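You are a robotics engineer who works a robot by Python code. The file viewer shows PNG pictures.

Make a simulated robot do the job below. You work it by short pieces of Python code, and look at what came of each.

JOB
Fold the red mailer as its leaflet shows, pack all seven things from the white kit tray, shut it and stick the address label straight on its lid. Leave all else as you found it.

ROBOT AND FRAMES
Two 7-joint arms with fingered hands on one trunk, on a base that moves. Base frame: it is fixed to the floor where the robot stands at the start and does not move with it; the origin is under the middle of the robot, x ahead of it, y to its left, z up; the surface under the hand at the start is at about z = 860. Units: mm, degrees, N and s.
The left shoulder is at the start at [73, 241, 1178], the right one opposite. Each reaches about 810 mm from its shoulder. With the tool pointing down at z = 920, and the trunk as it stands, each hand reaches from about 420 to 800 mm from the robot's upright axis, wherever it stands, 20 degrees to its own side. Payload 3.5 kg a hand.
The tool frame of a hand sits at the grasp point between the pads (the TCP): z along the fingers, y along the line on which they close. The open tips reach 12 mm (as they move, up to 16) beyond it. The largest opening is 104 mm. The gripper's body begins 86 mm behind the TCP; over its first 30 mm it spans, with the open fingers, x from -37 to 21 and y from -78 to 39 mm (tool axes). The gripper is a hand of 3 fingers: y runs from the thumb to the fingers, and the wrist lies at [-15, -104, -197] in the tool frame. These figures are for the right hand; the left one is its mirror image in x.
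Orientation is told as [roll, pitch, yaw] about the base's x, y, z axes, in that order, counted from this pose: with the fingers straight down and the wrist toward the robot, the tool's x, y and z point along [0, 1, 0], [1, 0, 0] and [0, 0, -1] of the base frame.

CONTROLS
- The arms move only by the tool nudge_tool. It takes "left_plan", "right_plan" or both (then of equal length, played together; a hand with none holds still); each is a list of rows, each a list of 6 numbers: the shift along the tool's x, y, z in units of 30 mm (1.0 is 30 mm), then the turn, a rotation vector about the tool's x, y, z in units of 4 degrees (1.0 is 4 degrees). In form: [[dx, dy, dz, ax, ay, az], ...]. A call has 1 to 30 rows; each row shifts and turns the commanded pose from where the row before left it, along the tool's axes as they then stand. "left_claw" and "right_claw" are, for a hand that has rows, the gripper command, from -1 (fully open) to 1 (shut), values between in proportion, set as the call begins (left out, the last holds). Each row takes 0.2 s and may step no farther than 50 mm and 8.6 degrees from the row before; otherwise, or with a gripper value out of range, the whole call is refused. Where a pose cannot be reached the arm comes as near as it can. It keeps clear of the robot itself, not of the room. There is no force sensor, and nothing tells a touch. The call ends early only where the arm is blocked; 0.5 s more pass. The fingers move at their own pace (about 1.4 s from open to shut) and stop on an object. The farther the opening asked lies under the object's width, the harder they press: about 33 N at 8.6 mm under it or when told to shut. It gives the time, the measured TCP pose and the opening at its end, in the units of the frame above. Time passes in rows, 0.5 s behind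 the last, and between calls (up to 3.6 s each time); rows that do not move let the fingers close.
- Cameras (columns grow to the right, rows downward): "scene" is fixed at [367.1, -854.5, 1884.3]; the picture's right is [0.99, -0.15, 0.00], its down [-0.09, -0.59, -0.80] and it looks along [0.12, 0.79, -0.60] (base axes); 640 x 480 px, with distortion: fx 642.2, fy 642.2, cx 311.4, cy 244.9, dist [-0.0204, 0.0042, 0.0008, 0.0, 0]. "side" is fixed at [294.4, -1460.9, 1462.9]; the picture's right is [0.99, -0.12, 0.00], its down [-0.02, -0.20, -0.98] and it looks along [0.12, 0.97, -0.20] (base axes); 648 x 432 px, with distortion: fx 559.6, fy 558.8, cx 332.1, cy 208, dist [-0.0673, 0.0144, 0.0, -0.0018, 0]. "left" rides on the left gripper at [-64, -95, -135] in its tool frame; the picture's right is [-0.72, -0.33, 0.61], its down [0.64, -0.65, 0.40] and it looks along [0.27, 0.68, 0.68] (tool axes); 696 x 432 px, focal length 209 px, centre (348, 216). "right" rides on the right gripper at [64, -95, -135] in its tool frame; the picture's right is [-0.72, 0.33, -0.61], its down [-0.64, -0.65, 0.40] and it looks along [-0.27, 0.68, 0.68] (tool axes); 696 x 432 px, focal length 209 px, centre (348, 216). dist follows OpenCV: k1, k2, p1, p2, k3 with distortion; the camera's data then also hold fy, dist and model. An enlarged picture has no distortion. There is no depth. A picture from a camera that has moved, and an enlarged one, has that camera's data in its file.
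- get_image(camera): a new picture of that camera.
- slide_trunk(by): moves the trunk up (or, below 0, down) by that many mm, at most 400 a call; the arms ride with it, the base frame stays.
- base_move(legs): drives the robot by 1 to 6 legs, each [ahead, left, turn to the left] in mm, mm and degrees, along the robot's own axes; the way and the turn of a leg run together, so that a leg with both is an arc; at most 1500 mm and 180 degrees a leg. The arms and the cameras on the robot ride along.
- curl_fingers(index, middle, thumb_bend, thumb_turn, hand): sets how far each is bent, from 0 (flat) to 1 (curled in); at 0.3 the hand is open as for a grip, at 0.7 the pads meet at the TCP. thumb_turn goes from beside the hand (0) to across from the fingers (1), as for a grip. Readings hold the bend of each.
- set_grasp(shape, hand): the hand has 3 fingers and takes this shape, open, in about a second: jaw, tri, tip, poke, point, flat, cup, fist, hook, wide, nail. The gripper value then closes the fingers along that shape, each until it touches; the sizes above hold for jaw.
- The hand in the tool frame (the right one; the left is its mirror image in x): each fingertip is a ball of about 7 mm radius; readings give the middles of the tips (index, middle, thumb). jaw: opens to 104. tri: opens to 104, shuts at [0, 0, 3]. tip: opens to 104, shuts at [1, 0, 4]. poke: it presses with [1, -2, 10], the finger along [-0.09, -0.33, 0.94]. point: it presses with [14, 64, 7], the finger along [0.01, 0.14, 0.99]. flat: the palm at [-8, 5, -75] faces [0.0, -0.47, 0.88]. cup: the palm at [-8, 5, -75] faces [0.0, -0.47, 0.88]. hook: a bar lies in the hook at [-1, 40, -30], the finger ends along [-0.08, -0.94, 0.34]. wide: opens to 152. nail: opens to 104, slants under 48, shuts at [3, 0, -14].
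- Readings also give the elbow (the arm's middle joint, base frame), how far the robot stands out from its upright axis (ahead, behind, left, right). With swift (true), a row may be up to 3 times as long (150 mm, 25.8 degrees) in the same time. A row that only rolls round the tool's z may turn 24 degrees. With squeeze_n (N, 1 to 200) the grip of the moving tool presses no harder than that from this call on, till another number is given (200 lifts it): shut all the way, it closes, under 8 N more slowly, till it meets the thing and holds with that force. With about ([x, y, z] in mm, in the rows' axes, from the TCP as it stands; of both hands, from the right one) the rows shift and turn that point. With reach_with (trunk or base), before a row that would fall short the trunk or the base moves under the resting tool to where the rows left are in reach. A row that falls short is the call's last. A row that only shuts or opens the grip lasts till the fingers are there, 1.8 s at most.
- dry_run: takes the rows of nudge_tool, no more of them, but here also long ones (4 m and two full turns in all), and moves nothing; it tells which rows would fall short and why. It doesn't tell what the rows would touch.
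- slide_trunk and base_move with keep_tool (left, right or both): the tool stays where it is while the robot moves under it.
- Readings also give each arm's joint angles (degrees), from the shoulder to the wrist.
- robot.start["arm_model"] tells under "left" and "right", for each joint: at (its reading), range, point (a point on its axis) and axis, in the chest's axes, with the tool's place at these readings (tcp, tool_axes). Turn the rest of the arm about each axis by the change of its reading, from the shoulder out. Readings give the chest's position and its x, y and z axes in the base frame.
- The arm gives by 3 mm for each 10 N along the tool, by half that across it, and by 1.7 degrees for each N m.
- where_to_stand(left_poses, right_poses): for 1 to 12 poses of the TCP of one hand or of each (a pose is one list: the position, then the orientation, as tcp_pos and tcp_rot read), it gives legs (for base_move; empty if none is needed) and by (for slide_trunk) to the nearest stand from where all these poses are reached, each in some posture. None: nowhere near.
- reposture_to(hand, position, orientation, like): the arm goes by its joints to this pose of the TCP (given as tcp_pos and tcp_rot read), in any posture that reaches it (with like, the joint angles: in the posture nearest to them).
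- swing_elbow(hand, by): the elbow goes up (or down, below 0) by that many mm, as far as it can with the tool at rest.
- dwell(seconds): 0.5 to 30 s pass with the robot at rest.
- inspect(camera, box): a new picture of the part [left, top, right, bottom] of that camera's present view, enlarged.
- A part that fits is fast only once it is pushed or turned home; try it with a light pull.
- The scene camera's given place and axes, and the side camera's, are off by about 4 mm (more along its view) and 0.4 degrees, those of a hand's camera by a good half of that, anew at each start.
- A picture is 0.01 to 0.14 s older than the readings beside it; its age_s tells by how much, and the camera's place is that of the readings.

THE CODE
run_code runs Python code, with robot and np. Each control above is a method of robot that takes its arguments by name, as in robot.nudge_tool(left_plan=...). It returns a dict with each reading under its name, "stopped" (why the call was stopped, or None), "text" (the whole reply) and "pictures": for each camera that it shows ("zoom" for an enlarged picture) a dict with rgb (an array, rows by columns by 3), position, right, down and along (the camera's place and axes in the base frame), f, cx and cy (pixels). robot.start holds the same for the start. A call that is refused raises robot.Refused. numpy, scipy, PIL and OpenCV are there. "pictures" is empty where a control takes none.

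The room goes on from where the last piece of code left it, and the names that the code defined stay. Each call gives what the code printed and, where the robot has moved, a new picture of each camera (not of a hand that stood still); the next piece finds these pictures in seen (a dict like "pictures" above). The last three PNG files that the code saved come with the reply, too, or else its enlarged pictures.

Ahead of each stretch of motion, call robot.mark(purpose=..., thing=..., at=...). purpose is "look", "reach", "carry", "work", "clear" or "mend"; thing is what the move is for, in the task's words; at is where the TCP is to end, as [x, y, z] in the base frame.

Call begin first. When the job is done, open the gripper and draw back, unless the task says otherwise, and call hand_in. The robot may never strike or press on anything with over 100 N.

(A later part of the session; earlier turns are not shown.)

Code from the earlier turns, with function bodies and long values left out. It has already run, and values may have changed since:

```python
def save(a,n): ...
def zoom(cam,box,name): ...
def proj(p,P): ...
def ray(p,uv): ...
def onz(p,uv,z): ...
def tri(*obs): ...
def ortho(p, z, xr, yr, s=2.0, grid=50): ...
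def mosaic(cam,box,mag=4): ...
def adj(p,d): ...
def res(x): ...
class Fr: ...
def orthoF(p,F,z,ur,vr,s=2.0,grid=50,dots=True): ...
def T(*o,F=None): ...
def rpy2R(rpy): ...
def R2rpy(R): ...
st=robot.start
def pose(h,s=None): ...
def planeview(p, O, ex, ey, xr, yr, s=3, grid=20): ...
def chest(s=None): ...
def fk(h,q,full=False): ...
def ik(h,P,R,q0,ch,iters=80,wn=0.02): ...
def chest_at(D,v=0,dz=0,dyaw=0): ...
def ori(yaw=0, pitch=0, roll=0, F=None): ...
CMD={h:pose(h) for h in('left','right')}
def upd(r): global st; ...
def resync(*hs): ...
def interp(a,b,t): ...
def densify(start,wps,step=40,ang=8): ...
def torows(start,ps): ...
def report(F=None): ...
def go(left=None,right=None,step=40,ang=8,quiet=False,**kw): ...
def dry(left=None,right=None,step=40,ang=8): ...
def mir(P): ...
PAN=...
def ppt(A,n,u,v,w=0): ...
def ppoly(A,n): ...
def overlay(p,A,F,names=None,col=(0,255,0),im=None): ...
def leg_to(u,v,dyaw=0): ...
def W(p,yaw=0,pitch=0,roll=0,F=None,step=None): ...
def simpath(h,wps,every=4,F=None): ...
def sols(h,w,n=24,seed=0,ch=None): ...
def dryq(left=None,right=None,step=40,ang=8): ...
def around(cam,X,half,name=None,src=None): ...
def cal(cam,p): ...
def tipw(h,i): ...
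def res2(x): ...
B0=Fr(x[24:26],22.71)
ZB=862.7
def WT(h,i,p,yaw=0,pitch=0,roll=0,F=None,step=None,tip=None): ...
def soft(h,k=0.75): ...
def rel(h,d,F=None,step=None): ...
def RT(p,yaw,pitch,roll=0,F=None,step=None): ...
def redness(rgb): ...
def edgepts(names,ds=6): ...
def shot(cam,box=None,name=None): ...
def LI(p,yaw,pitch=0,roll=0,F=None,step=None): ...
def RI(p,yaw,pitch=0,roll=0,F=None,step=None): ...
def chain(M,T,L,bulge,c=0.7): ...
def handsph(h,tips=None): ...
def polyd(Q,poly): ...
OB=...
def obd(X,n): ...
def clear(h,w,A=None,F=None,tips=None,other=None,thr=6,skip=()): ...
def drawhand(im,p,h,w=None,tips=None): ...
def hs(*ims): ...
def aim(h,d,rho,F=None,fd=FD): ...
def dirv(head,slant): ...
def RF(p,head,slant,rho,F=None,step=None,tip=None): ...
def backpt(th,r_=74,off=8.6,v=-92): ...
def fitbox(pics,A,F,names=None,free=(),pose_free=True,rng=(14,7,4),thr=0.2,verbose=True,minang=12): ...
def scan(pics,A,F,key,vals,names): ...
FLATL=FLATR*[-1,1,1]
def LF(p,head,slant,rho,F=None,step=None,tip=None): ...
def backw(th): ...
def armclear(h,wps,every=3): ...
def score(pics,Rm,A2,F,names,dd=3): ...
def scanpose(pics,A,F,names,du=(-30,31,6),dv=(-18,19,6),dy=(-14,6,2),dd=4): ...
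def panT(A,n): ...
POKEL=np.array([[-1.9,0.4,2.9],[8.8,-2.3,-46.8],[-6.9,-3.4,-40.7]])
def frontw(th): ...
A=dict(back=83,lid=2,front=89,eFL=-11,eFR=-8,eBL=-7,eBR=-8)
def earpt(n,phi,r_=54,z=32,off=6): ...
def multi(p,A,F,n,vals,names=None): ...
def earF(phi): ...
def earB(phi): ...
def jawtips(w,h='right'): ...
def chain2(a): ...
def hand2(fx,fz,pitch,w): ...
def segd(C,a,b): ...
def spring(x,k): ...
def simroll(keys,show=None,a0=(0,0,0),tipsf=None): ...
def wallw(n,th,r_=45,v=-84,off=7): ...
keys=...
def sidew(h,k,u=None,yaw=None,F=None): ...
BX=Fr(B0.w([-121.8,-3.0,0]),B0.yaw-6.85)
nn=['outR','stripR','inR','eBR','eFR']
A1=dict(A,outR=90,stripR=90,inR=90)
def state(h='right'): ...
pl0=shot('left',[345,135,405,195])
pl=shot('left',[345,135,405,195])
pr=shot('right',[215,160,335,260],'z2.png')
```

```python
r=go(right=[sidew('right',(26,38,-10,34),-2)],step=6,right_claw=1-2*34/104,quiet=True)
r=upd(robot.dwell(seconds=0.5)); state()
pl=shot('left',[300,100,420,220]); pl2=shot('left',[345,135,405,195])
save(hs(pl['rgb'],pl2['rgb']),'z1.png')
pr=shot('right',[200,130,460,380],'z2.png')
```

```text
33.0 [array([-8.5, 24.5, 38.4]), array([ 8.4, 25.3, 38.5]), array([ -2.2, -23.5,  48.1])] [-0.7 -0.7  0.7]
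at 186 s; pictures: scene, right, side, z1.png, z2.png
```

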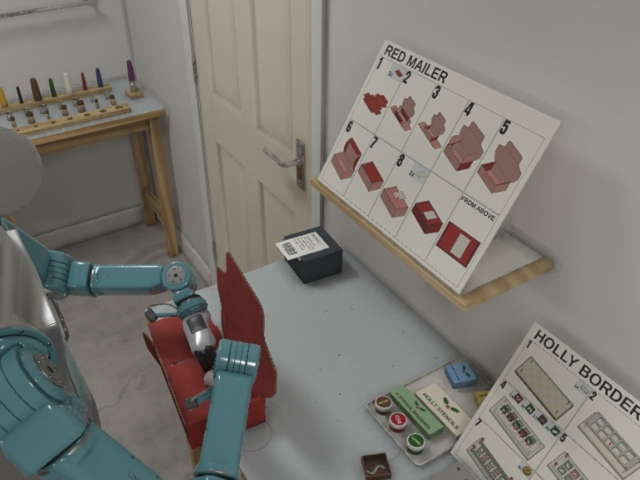

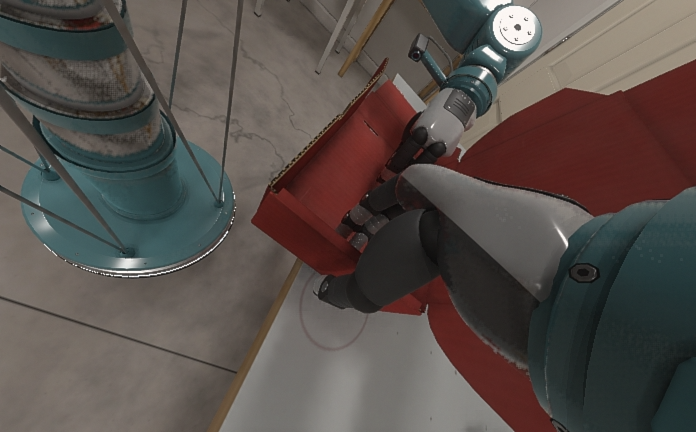

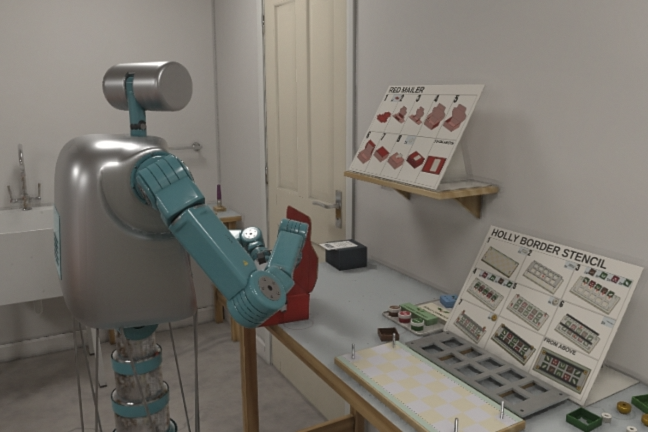

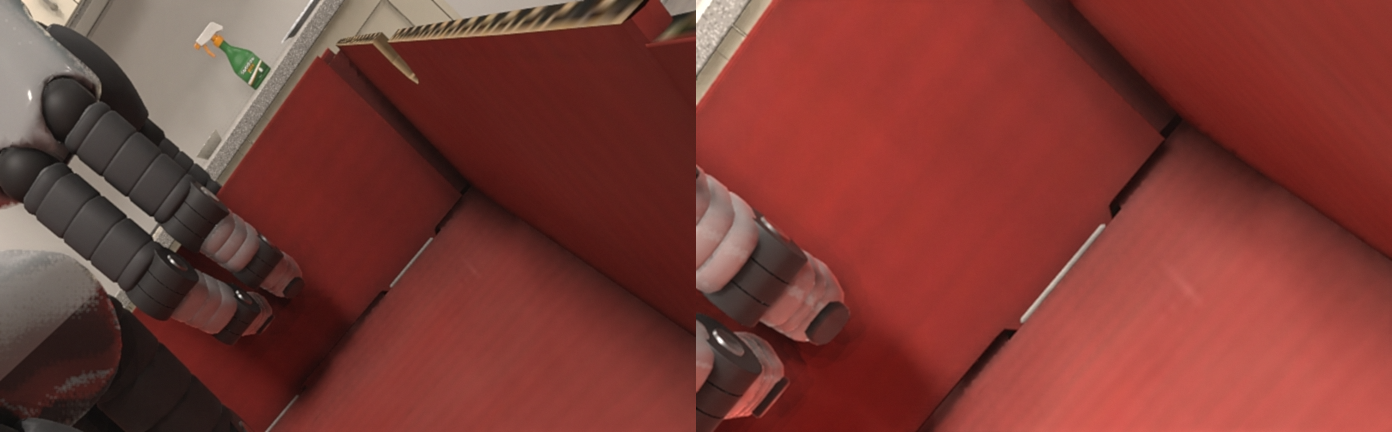

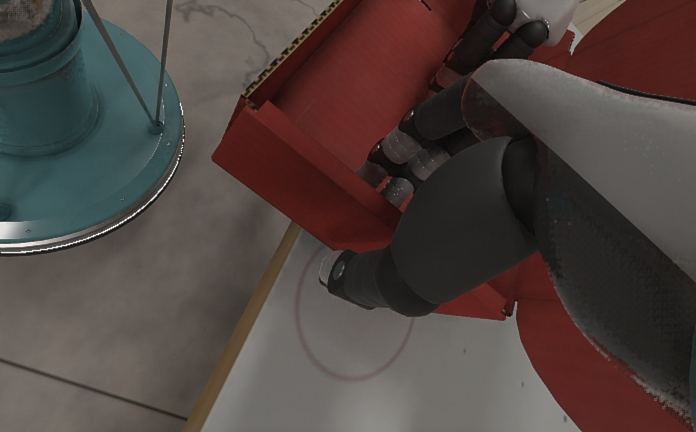

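```python
pc=shot('scene',[130,230,390,480]); ps=shot('side',[195,190,400,360]); pl=shot('left'); pr=shot('right')
A.update(outR=90,stripR=90,inR=90,eFR=90,eBR=90)
A1,F1=fitbox([pc,pr,ps,pl],A,BX,names=['tuck','lid','flapL','flapR','inL','front','outR'],free=['back','front'],rng=(8,5,3))
BX=F1; A.update(back=A1['back'],front=A1['front'])
def carry(w,F0,F1):
    R=F1.R@F0.R.T; return (F1.w(F0.l(w[0])),R@w[1])
grip=sidew('right',(13.5,38,-8,11),-2)
FT=Fr(B0.w([-119,0,0]),B0.yaw+7)
Lw=[rel('left',[0,4,42]),LI([-5,150,935],-90,35,5,F=BX),LI([-50,290,940],-85,50,0,F=BX)]
for w in densify(CMD['left'],Lw)[1:]: print('>',clear('left',w,A,thr=8))
print('after turn',clear('left',Lw[-1],A,FT,thr=20),clear('left',Lw[-1],A,FT,tips=FLATL,thr=20))
dryq(left=Lw,right=[grip,carry(grip,BX,FT)])
```

```text
n [156, 100, 110, 21] med 0.63 centre [-121.8   -2.5] dyaw -6.97 {'back': 86.9, 'front': 89.8}
> 
> 
> 
> 
> 
> 
> 
> 
> 
after turn  
every row is in reach
at 186 s; pictures: scene, side, 365_zoom.png, 366_zoom.png
```

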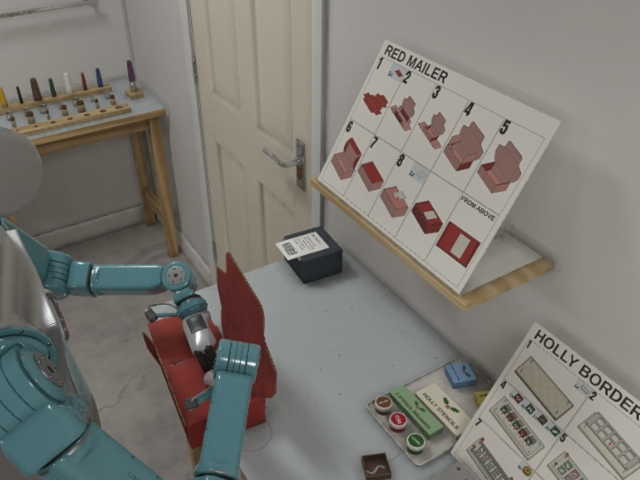

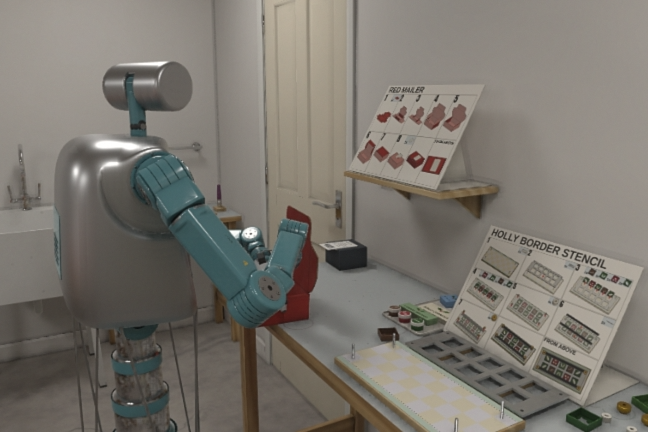

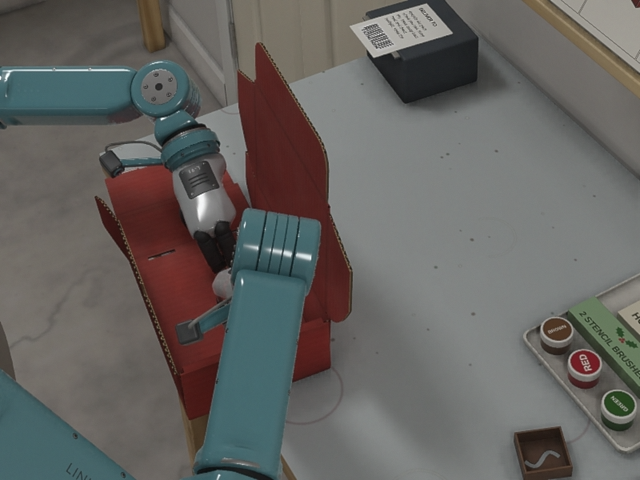

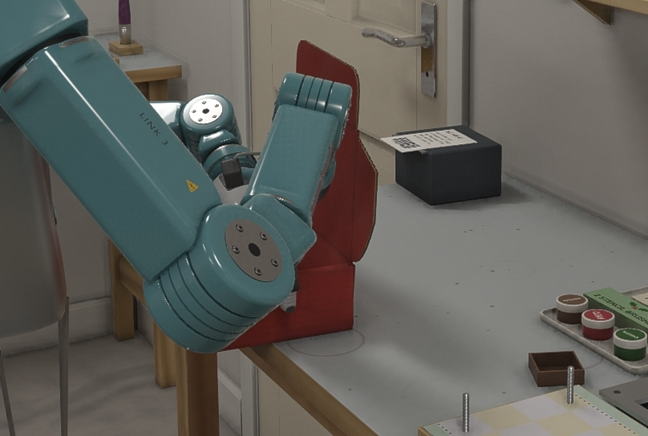

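```python
robot.mark(purpose="carry",thing="red mailer, turned so its left side overhangs",at=[float(v) for v in carry(grip,BX,FT)[0]])
r=go(left=Lw,right=[grip],right_claw=1.0); state()
FM=Fr(B0.w([-116,0,0]),B0.yaw)
r=go(right=[carry(grip,BX,FM),carry(grip,BX,FT)],step=8,ang=2.5)
pc=shot('scene',[110,230,370,480]); ps=shot('side',[195,190,400,360]); pl=shot('left'); pr=shot('right')
A1,F1=fitbox([pc,pr,ps,pl],A,FT,names=['tuck','lid','flapL','flapR','inL','outL','front','outR'],free=['back','front'],rng=(14,7,3))
save(hs(overlay(pc,A1,F1),overlay(pl,A1,F1)),'z1.png')
```

```text
left tcp [-133.5  296.3  943.6] err [0.7 2.4 2. ] [-0.1 -0.1  0. ] w 0.1 tips [-135.8  292.9  941.8] [-123.4  334.3  970.7] [-138.5  329.4  967.6] q [  16   43  -10   66  130 -101 -103]
right tcp [-138.6 -115.1  906.1] err [-0.9  0.4 -0.1] [ 0.3 -0.1  0.1] w 3.5 tips [-143.4 -107.7  901.3] [-127.8 -107.3  900.6] [-140.  -125.1  904.7] q [ 28  35 -41 117  59 -82 -30]
3.5 [array([-8.7,  8.4, 38.6]), array([ 6.7, 10.7, 37.9]), array([-3.2, -8.5, 42. ])] [-1.   0.3 -0.1]
left tcp [-133.8  296.   943.2] err [0.5 2.1 1.6] [-0.  -0.   0.2] w 0.1 tips [-136.1  292.6  941.4] [-123.7  334.   970.4] [-138.7  329.   967.2] q [  16   43  -10   66  129 -101 -102]
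right tcp [-107.5 -112.3  906.8] err [-0.4  1.2  0.6] [ 0.1 -0.1  0. ] w 3.2 tips [-113.9 -106.3  902. ] [ -98.6 -103.6  902.3] [-107.  -122.2  905.3] q [ 36  31 -44 105  67 -86 -47]
n [92, 41, 103, 26] med 0.73 centre [-114.3   -2.2] dyaw 5.02 {'back': 86.1, 'front': -269.8}
at 190 s; pictures: scene, right, left, side, z1.png
```

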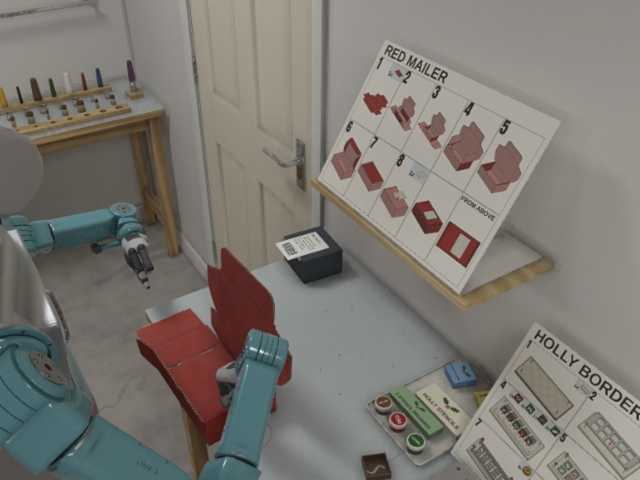

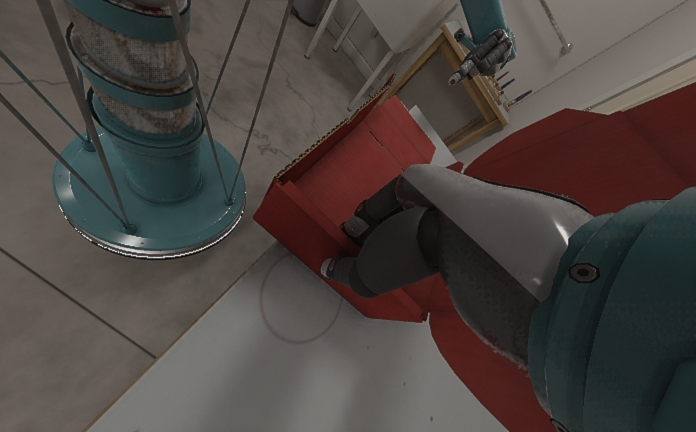

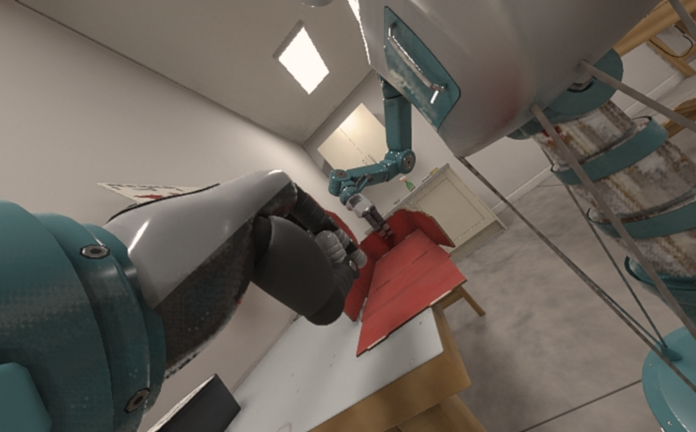

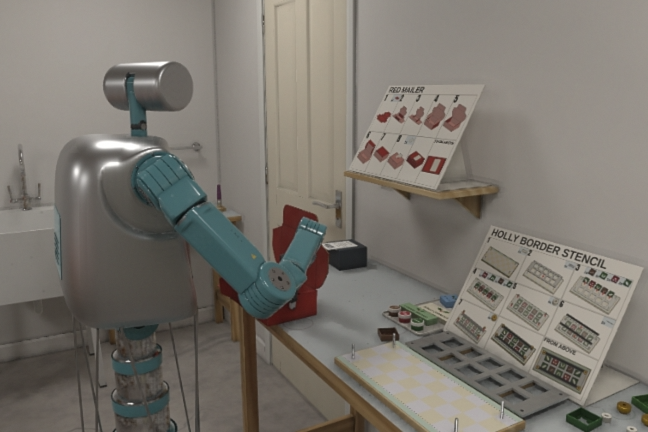

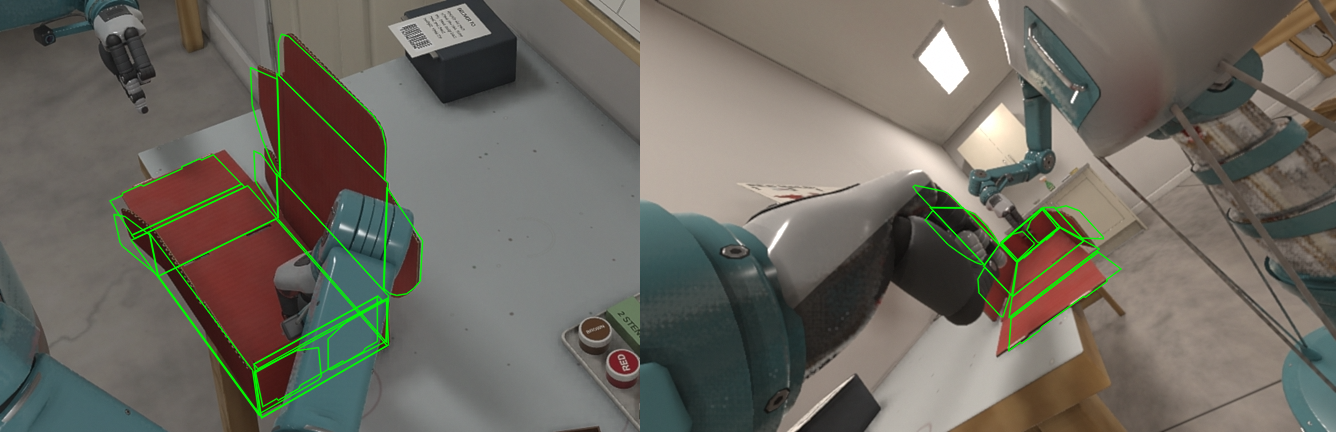

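```python
nmz=['tuck','flapL','flapR','inL','outL','front','outR']
G=scanpose([pc,pl,pr,ps],A,FT,['inL','outL','tuck','outR'],du=(-6,25,5),dv=(-10,11,5),dy=(-10,1,1.5))
A1,F1=fitbox([pc,pr,ps,pl],A,G,names=nmz,free=['back','flapL'],rng=(6,4,3))
save(hs(overlay(pc,A1,F1),overlay(pl,A1,F1)),'z1.png')
```

```text
n [160, 90, 158, 66] med 0.6 centre [-110.3   -0.9] dyaw 2.51 {'back': 86.6, 'flapL': 0.7}
at 190 s; pictures: z1.png
```

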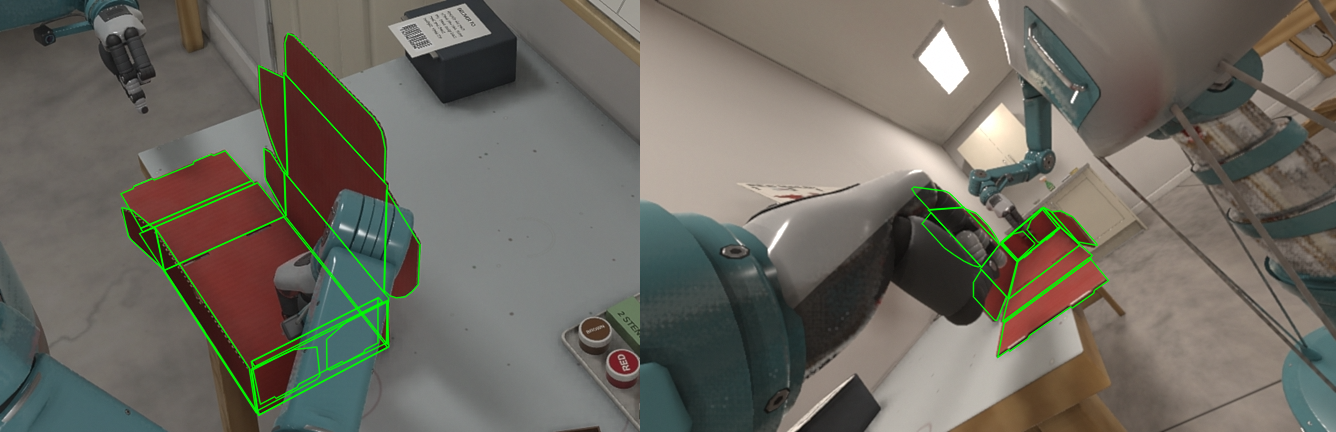

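```python
BX=F1; A['flapL']=0
FT=Fr(B0.w([-122,-1,0]),B0.yaw+7.0)
r=go(right=[carry(CMD['right'],BX,FT)],step=5,ang=2,quiet=True)
pc=shot('scene',[110,230,370,480]); ps=shot('side',[195,190,400,360]); pl=shot('left'); pr=shot('right')
A1,F1=fitbox([pc,pr,ps,pl],A,FT,names=nmz,free=['back'],rng=(10,5,3)); BX=F1
POKER=POKEL*[-1,1,1]; IR=POKER[0]
Rh=RI([14,-22,857],90,23,-7,F=BX)
up=[rel('right',[0,0,60],step=20),W([5,-70,975],90,10,-5,F=BX)]
print(clear('right',up[-1],A,tips=POKER,thr=10),'|',clear('right',up[-1],A,tips=jawtips(34),thr=10),'|',clear('right',Rh,A,tips=POKER,thr=10))
for w in densify(up[-1],[RI([10,-12,915],90,20,-7,F=BX),Rh],step=15): print('>',clear('right',w,A,tips=POKER,thr=6))
```

```text
n [147, 112, 181, 73] med 0.76 centre [-119.3   -0.1] dyaw 5.49 {'back': 86.6}
 |  | base/idx1:6 base/idx2:-4 base/thb1:7 base/thb2:7 eBR/palm:2 eBR/thb0:9 eBR/thb1:9 eFR/thb0:10 inR/palm:-7 inR/thb0:3 inR/thb1:3 outR/flange:6 outR/palm:-5 stripR/flange:5 stripR/palm:-9 stripR/thb0:5 table/idx1:9 table/idx2:-7 table/thb1:10 table/thb2:10
> 
> 
> 
> 
> 
> 
> 
> 
> base/idx2:2 inR/thb0:6 inR/thb1:6 table/idx2:4
> base/idx2:-4 eBR/palm:2 inR/palm:-7 inR/thb0:3 inR/thb1:3 outR/flange:6 outR/palm:-5 stripR/flange:5 stripR/palm:-9 stripR/thb0:5 table/idx2:-7
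at 191 s; pictures: scene, right, side, 379_zoom.png, 380_zoom.png
```

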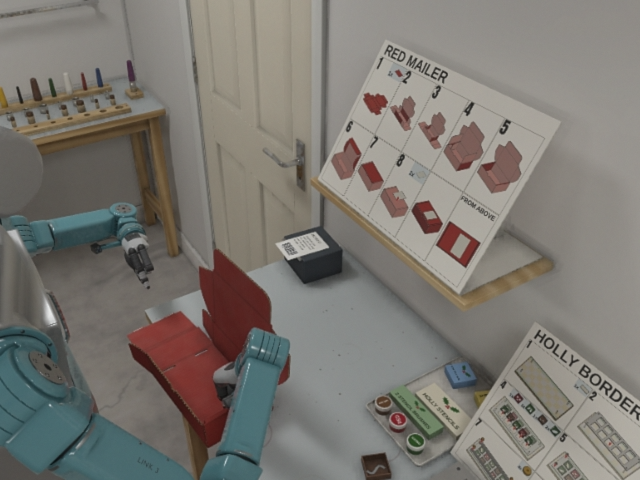

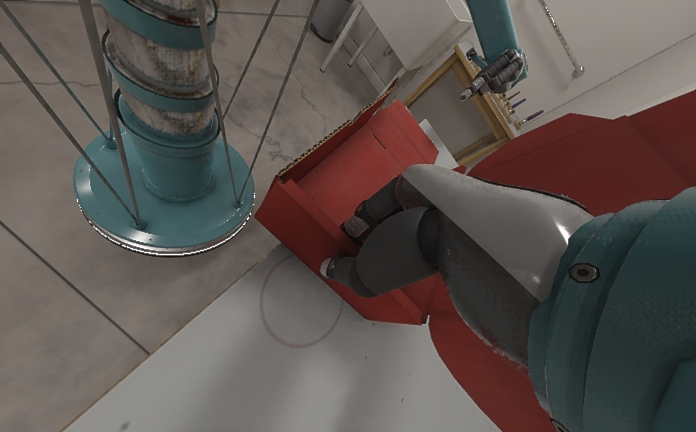

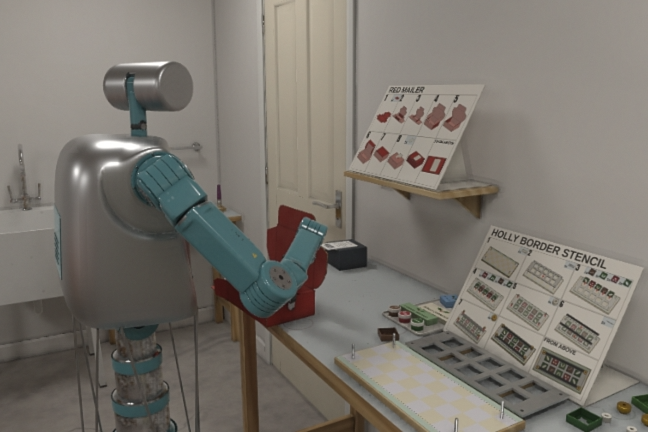

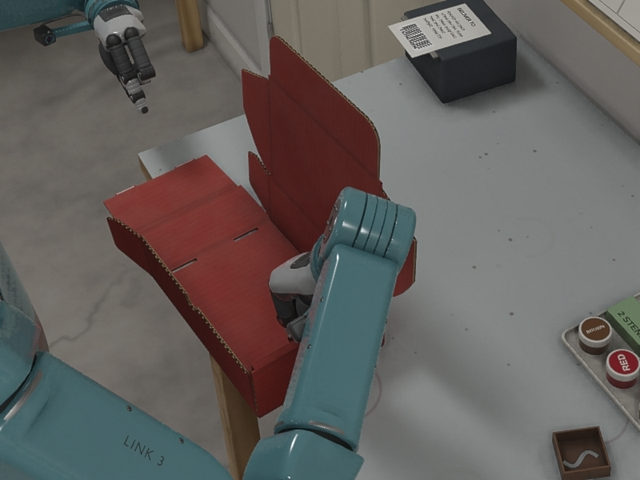

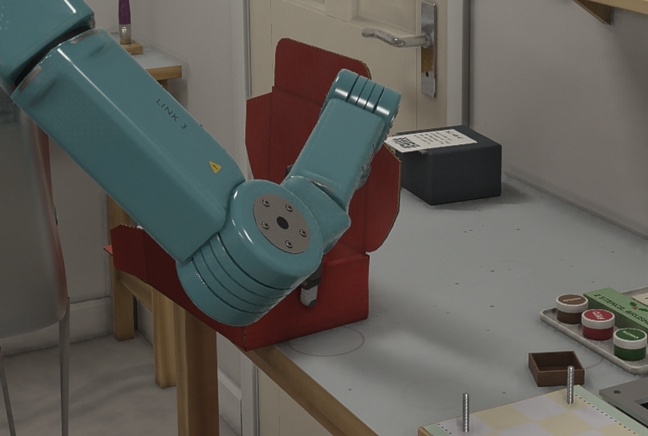

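```python
Rh=RI([14,-24,858],90,9,-7,F=BX); Rh_real=RI([14,-24,869],90,9,-7,F=BX)
print('hold',clear('right',Rh_real,A,tips=POKER,thr=12,skip=('base','table')))
ML=FLATL[1]
def earFL(phi): return LF(earpt('eFL',phi,54,22,6.5),-np.interp(phi,[0,90,150],[86,90,97]),20,np.interp(phi,[0,90,160],[20,0,-15]))
def earBL(phi): return LF(earpt('eBL',phi,54,19,6.5),-np.interp(phi,[0,90,150],[92,88,83]),21,np.interp(phi,[0,90,160],[-25,0,18]))
oth=(Rh_real,POKER)
for ph in(-25,20,90,145,168): print(ph,'F',clear('left',earFL(ph),dict(A,eFL=max(ph,-11)),tips=FLATL,thr=5,other=oth),'| B',clear('left',earBL(ph),dict(A,eBL=max(ph,-7),eFL=90),tips=FLATL,thr=5,other=oth))
SWL=[sidew('left',k,None if i<7 else -2) for i,k in enumerate(keys)]
A2=dict(A,eFL=90,eBL=90)
for k,w in zip(keys,SWL):
    c=clear('left',w,A2,tips=jawtips(k[3],'left'),thr=12,other=oth,skip=('outL','inL','stripL','eFL','eBL'))
    if c: print(k,c)
pre=[LF([-95,235,900],-88,22,20),earFL(-30)]
for w in densify(CMD['left'],pre):
    c=clear('left',w,A,tips=FLATL,thr=10)
    if c: print('>',c)
print('shape change',clear('left',CMD['left'],A,tips=FLATL,thr=25))
simpath('left',pre+[earFL(p) for p in(0,60,120,168,70)]+[earBL(-27),earBL(60),earBL(167)],every=12)
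```

```text
hold inR/thb0:11 inR/thb1:11
-25 F  | B 
20 F eFL/mid2:-1 | B eBL/idx2:4 eBL/mid1:5 eBL/mid2:-1
90 F eFL/idx2:3 eFL/mid2:-1 | B eBL/idx2:2 eBL/mid2:-1
145 F eFL/idx2:3 eFL/mid2:0 | B eBL/mid2:0
168 F eFL/idx2:4 eFL/mid1:4 eFL/mid2:0 | B eBL/mid2:-1
> eFL/mid2:7
shape change 
  0 e 0 m 18 [ 11  45  -8  72 130 -97 -95] elb [-395.  453. 1067.] wr [-131.  509.  991.]
  12 e 0 m 33 [-30  47  -3 111 110 -67 -30] elb [-539.  461. 1091.] wr [-294.  400.  972.]
  24 e 0 m 32 [ 12  41 -20  83 115 -83   4] elb [-391.  436. 1052.] wr [-123.  408.  976.]
  33 e 0 m 47 [  9  34 -23  93  99 -68 -10] elb [-397.  401. 1026.] wr [-135.  319.  975.]
at 191 s; pictures: none, as the robot has not moved
```

```python
robot.mark(purpose="reach",thing="base of the red mailer, to hold it",at=[float(v) for v in Rh[0]])
r=go(right=[CMD['right'],rel('right',[0,0,1]),rel('right',[0,0,55],step=20),W([8,-60,965],90,6,-5,F=BX)],right_claw=1-2*36/104,quiet=True)
r=upd(robot.set_grasp(shape='poke',hand='right')); r=upd(robot.set_grasp(shape='flat',hand='left'))
pc=shot('scene',[110,230,370,480]); ps=shot('side',[195,190,400,360]); pl=shot('left'); pr=shot('right')
A1,F1=fitbox([pc,pr,ps,pl],A,BX,names=nmz,free=['back'],rng=(10,5,3)); BX=F1
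IR=np.array(st['right_fingertips'][0]); Rh=RI([14,-24,860.5],90,9,-7,F=BX)
pre=[LF([-95,235,900],-88,22,20),earFL(-32)]
r=go(right=[RI([14,-24,890],90,9,-7,F=BX,step=30),RI([14,-24,872],90,9,-7,F=BX,step=9),Rh+(4,)],left=pre,left_claw=-1.0,right_claw=-1.0)
print(st['left_fingertips'],st['right_fingertips'])
```

```text
n [172, 82, 153, 81] med 0.66 centre [-119.4   -0.7] dyaw 5.54 {'back': 86.5}
left tcp [-338.8  193.1  892.3] err [-0.1 -1.4  3.1] [-0.1 -0.1 -0.1] w 0.1 tips [-259.6  140.9  908.8] [-244.7  140.   888.2] [-279.5  171.6  949. ] q [-25  62 -19 112 124 -52 -37]
right tcp [-101.1  -21.8  872. ] err [0.1 2.9 8.6] [ 0.7 -0.2 -0. ] w 0.0 tips [-103.7  -23.6  869.4] [-96.1 -33.6 918.4] [-111.2  -32.3  910.9] q [ 28  24 -43  98  68 -67 -59]
[[-11.4, 93.3, -20.8], [10.8, 105.8, -19.5], [-41.1, 56.7, -47.8]] [[3.0, -1.9, 1.9], [-9.8, -4.4, -46.9], [6.0, -2.6, -41.0]]
at 200 s; pictures: scene, right, left, side, 387_zoom.png, 388_zoom.png
```

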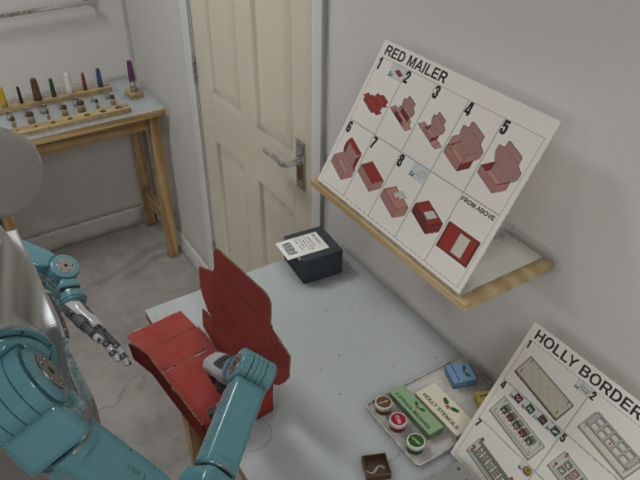

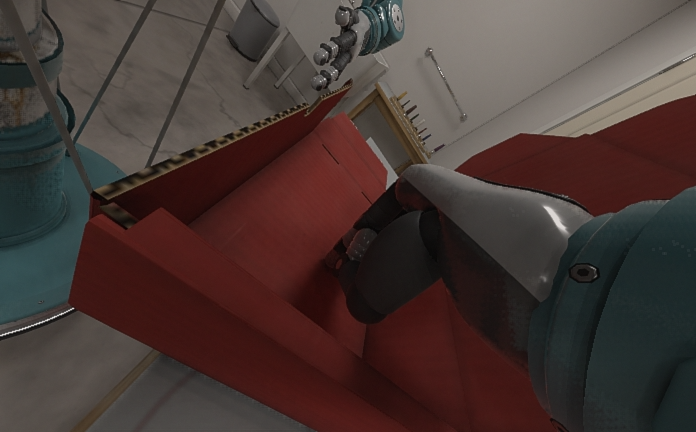

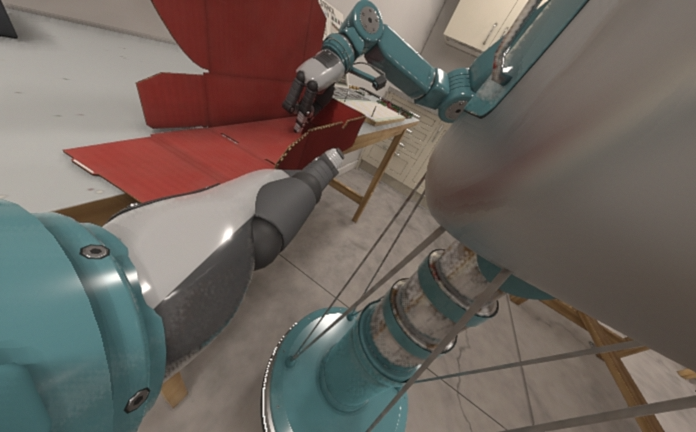

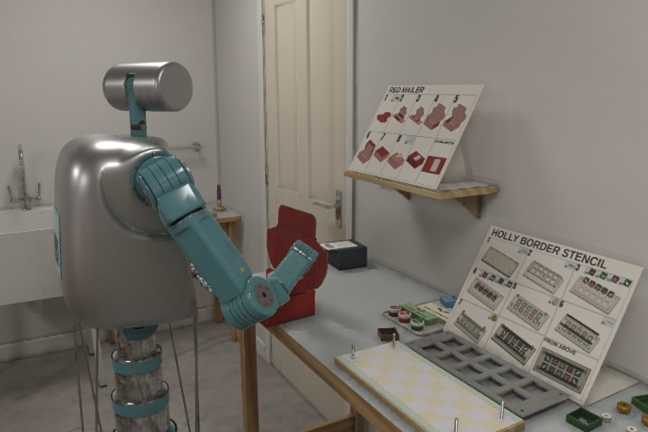

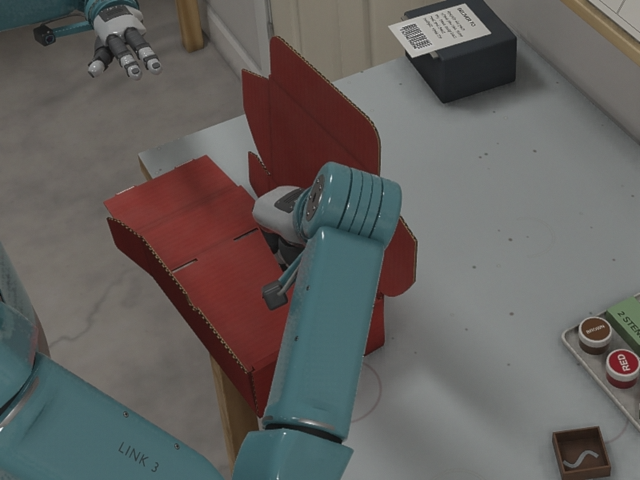

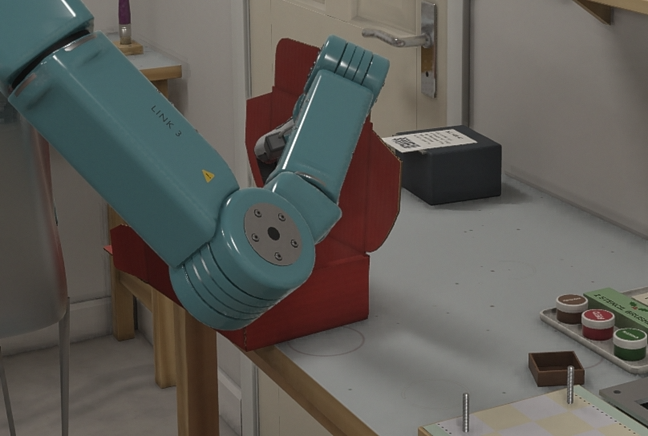

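```python
CMD['left']=(CMD['left'][0]+np.array([0,0,1.8]),CMD['left'][1]); ML=np.array(st['left_fingertips'][1]); A['front']=87
robot.mark(purpose="work",thing="front left ear of the red mailer",at=[float(v) for v in earFL(165)[0]])
r=go(left=[earFL(p) for p in(-14,3,20,37,54,71,88,105,122,137,150,159,166)],quiet=True); print(BX.l(tipw('left',1)),st['left_fingertips'])
r=upd(robot.dwell(seconds=3))
pr=shot('right',[230,70,390,190]); pc=shot('scene',[135,320,235,400])
i1=hs(multi(pc,A,BX,'eFL',(150,160,170),['front','eFL']),multi(pr,A,BX,'eFL',(150,160,170),['front','eFL']))
r=go(left=[earFL(p) for p in(156,141,125,109,93,80,68)],quiet=True)
pr=shot('right',[230,70,390,190]); pc=shot('scene',[135,310,235,390])
i2=hs(multi(pc,A,BX,'eFL',(80,90,100),['front','eFL']),multi(pr,A,BX,'eFL',(80,90,100),['front','eFL']))
save(np.vstack([i1,i2]),'z1.png')
```

```text
[-53.7  61.9 884. ] [[-12.0, 95.6, -22.0], [11.0, 104.7, -18.0], [-41.1, 56.7, -47.8]]
at 209 s; pictures: scene, left, side, z1.png
```

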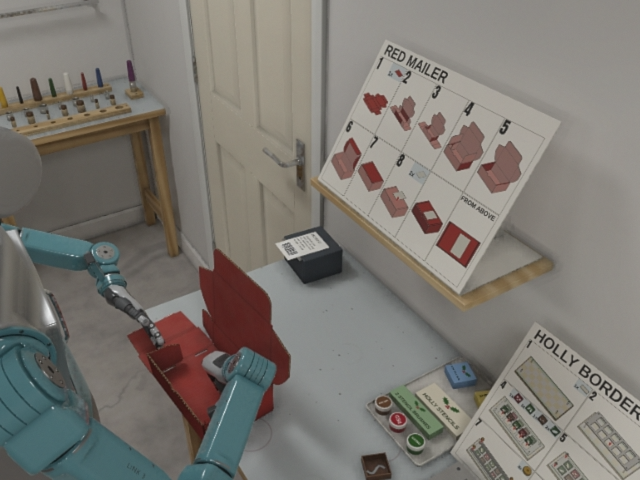

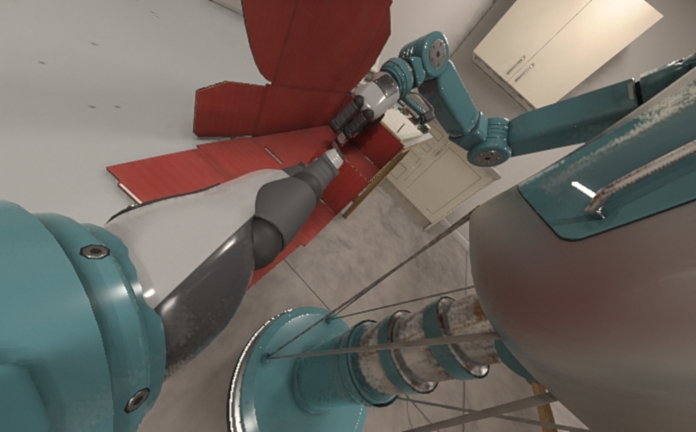

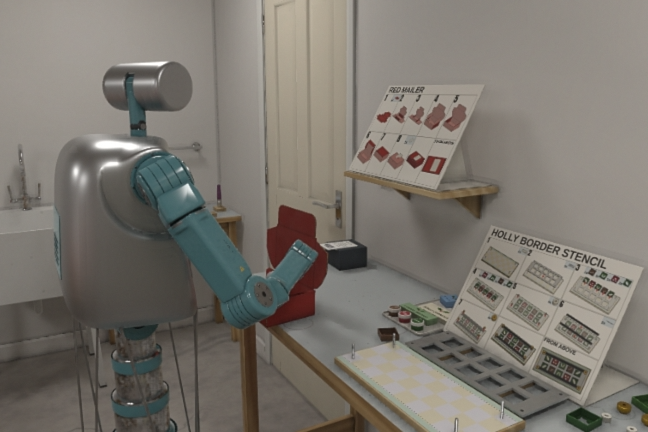

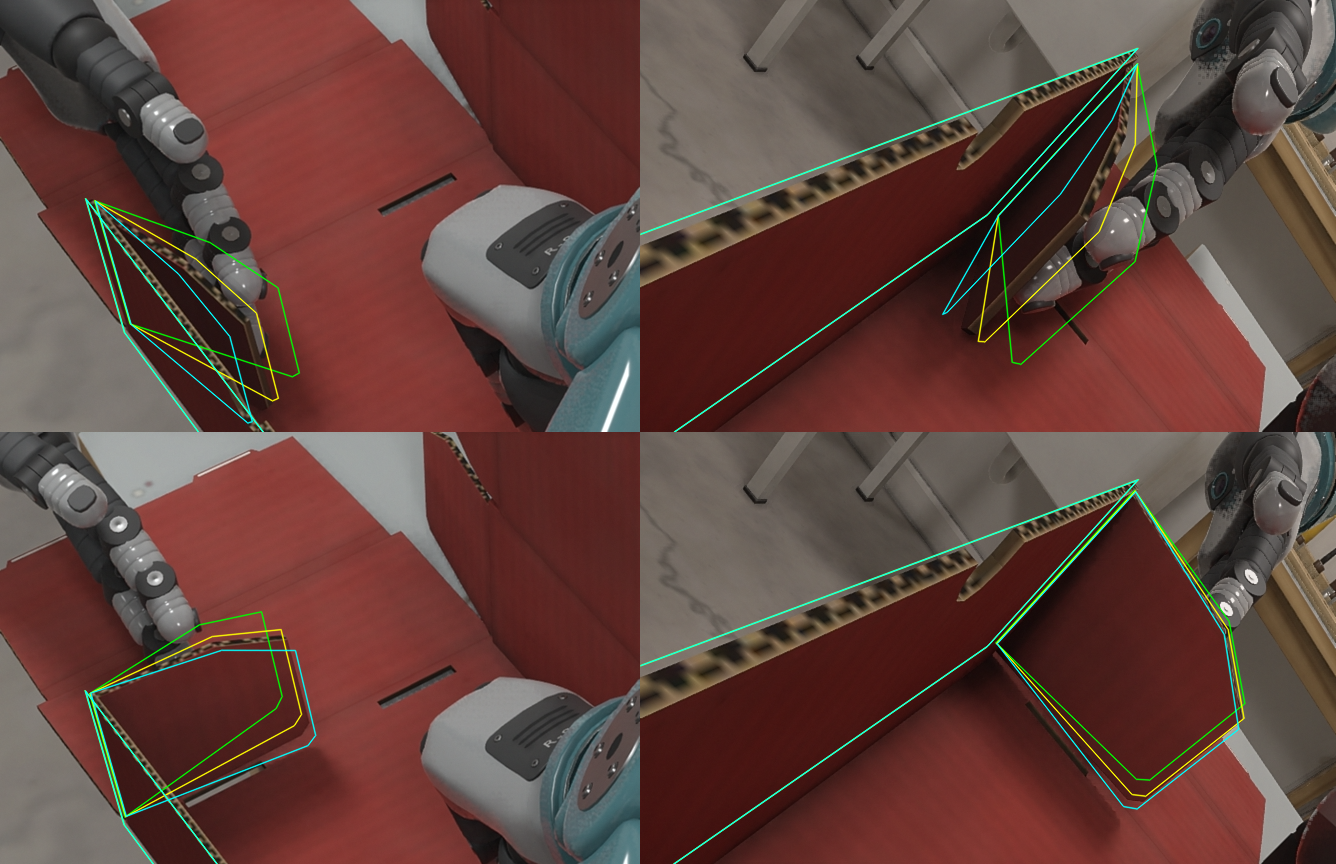

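```python
import inspect as _i
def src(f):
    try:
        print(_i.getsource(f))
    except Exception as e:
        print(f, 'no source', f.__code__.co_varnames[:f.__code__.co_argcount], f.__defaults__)
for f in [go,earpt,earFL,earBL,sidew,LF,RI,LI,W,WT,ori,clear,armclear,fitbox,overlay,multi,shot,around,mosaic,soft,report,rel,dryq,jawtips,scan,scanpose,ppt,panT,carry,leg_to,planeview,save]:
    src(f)
print(keys)
print(A)
print(BX.c if hasattr(BX,'c') else BX.__dict__)
print(OB)
print(PAN)
report()
```

```text
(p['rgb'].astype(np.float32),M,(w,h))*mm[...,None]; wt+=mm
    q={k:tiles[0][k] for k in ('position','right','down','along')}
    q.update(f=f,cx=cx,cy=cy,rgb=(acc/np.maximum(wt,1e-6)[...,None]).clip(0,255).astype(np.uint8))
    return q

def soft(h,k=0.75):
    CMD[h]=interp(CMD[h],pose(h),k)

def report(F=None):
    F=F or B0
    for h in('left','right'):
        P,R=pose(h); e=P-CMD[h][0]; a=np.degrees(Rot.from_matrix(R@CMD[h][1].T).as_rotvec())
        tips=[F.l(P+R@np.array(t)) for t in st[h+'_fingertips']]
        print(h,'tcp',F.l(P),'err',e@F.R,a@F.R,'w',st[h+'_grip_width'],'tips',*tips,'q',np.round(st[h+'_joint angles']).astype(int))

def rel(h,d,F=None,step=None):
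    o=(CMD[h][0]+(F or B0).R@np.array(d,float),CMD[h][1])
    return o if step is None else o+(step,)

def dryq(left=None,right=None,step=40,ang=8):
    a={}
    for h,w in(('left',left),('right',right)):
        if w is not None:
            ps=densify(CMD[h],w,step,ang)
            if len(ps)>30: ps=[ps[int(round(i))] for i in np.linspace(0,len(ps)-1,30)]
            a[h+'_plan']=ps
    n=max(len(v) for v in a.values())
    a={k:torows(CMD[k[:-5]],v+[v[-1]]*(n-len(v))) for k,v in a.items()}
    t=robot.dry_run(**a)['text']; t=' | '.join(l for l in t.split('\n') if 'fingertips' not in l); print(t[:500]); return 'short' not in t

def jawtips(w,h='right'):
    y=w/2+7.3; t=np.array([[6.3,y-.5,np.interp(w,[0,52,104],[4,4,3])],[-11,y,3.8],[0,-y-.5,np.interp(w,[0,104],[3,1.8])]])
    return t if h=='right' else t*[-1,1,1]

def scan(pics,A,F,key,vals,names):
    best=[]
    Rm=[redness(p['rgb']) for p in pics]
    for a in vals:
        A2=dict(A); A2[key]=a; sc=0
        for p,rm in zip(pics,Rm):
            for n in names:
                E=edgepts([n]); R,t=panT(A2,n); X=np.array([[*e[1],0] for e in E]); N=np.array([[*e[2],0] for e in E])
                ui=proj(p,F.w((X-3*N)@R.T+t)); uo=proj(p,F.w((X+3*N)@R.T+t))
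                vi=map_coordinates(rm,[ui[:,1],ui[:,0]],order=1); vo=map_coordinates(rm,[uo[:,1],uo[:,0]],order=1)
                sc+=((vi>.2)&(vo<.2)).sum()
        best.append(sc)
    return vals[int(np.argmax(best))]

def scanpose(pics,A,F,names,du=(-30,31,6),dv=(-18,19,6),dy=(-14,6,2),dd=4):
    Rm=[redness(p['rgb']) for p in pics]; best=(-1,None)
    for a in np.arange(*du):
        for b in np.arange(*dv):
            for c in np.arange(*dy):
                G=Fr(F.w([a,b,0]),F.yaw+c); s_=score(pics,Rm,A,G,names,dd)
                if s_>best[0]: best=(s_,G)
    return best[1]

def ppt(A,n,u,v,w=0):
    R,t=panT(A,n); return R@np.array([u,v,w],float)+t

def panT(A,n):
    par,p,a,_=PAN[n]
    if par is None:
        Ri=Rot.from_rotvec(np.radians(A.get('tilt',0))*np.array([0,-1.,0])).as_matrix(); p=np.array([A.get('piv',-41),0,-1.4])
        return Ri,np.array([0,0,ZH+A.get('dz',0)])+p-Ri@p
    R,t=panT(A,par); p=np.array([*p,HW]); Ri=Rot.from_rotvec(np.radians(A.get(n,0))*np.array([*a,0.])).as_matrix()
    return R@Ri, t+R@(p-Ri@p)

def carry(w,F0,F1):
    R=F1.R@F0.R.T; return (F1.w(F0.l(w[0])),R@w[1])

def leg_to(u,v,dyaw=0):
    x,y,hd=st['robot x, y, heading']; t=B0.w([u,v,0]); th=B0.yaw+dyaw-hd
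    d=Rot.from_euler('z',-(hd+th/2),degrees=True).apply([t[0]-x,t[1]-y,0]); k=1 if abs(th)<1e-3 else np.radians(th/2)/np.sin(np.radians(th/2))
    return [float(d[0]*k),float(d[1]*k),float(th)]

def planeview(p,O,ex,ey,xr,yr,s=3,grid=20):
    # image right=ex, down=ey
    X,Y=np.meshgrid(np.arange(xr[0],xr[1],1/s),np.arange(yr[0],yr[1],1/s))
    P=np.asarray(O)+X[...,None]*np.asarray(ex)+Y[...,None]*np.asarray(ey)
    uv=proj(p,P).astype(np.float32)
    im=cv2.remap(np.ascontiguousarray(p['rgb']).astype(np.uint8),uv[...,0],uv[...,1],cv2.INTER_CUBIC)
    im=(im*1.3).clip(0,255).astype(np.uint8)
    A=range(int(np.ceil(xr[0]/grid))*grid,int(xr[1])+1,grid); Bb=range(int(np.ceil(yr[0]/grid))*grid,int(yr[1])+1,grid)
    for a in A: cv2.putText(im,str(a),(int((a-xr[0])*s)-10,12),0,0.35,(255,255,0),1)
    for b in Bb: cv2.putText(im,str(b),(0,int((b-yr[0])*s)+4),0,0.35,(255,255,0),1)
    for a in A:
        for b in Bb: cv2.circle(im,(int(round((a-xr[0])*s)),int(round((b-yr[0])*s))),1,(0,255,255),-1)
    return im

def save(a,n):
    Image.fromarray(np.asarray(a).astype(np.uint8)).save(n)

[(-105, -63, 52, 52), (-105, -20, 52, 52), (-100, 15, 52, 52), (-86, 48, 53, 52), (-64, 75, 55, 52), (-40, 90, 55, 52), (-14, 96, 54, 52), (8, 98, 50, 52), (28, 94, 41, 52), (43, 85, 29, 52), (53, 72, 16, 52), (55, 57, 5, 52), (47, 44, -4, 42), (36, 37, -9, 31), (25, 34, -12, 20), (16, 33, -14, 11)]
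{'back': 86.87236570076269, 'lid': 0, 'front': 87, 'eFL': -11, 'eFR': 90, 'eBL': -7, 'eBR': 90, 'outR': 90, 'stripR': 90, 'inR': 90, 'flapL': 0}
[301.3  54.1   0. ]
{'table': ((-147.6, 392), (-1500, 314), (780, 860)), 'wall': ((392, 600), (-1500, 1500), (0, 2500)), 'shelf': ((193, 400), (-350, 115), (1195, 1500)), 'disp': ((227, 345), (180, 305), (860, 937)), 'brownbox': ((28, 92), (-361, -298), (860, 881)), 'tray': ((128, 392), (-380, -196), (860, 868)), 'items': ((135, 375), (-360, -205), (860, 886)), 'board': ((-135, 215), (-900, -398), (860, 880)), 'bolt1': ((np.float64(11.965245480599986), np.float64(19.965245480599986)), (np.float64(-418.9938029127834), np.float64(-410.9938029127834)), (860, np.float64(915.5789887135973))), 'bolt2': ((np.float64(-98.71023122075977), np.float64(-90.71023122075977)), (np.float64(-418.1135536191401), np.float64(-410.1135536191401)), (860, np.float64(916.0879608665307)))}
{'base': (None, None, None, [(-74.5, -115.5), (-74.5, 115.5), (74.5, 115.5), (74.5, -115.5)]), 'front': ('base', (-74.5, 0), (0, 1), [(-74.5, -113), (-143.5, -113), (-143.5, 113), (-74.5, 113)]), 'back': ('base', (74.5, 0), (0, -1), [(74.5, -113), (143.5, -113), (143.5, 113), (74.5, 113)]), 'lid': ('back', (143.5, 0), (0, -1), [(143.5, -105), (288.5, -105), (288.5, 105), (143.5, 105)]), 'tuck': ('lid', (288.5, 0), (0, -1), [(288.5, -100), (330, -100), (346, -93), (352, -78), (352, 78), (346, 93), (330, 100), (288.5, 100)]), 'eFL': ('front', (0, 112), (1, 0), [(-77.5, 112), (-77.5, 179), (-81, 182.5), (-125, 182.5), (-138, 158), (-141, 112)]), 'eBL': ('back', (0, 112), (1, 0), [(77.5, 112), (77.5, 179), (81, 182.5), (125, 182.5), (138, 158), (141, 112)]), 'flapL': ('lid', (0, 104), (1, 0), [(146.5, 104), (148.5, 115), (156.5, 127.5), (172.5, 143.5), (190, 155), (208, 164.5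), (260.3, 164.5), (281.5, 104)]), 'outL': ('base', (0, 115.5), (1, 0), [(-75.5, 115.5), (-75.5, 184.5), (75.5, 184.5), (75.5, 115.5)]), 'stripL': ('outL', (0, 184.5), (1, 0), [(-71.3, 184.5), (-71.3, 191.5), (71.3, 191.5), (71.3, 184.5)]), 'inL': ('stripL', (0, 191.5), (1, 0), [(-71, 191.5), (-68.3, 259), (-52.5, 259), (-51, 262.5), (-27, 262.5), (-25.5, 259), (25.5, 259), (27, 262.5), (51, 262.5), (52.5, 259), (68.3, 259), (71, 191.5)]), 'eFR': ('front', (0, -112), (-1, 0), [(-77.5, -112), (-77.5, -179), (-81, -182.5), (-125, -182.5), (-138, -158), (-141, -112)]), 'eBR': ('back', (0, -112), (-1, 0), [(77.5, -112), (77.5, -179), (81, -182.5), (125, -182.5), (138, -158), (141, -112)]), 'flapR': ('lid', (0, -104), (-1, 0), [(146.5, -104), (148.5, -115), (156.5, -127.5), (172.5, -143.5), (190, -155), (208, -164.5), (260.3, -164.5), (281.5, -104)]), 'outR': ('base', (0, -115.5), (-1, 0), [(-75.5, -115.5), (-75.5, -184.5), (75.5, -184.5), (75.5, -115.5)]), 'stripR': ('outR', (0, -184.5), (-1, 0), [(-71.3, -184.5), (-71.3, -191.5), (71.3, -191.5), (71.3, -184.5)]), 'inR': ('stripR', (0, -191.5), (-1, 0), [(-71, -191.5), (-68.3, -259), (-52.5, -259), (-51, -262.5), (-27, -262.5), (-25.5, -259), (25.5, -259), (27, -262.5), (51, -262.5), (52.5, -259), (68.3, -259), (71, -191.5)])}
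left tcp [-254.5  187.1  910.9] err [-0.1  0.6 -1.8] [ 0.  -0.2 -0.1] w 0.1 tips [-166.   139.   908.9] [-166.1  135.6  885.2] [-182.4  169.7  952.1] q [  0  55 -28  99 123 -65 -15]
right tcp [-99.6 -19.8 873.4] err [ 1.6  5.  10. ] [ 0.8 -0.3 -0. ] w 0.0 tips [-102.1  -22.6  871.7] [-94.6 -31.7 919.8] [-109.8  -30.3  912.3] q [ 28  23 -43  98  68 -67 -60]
at 209 s; pictures: none, as the robot has not moved
```

```python
A['eFL']=92
ps=around('scene',BX.w([0,40,900]),90); pd=around('side',BX.w([0,40,930]),70)
save(overlay(ps,A,BX),'a.png'); save(overlay(pd,A,BX),'b.png'); save(shot('left')['rgb'],'c.png')
print(ps['rgb'].shape)
print(BX.l(tipw('left',1)))
path=[LF([-45,165,890],-89,20,5),LF([10,195,893],-88,20,0),LF([85,205,886],-90,21,-20),earBL(-27)]
for w in densify(CMD['left'],path,20): print(BX.l(w[0]+w[1]@ML).round(),clear('left',w,A,tips=FLATL,other=(CMD['right'],POKER)))
for ph in range(-10,170,20):
    w=earBL(ph); print(ph,BX.l(w[0]+w[1]@ML).round(),clear('left',w,dict(A,eBL=ph),tips=FLATL,other=(CMD['right'],POKER)))
```

```text
(480, 640, 3)
[-33.4 140.2 885.2]
[-37. 153. 889.] 
[-45. 165. 890.] 
[-31. 172. 891.] 
[-17. 180. 892.] 
[ -4. 188. 892.] 
[ 10. 195. 893.] 
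[ 26. 197. 891.] 
[ 41. 199. 890.] 
[ 56. 201. 888.] 
[ 71. 203. 887.] 
[ 85. 205. 886.] 
[ 93. 189. 884.] eBL/idx2:6 eBL/mid2:1
[101. 172. 882.] eBL/mid2:6
[108. 156. 880.] 
-10 [ 94. 164. 881.] eBL/idx1:1 eBL/idx2:1 eBL/mid1:-5 eBL/mid2:-5
10 [ 75. 167. 882.] eBL/idx2:4 eBL/mid1:1 eBL/mid2:-1
30 [ 57. 163. 883.] eBL/idx2:2 eBL/mid2:-1
50 [ 40. 154. 884.] eBL/idx2:1 eBL/mid2:-1
70 [ 28. 139. 884.] eBL/idx2:0 eBL/mid2:-1
90 [ 22. 121. 885.] eBL/idx2:1 eBL/mid2:-1
110 [ 22. 102. 885.] eBL/idx2:3 eBL/mid2:-1
130 [ 28.  84. 884.] eBL/mid2:-1
150 [ 41.  70. 884.] eBL/mid2:-1
at 209 s; pictures: a.png, b.png, c.png
```

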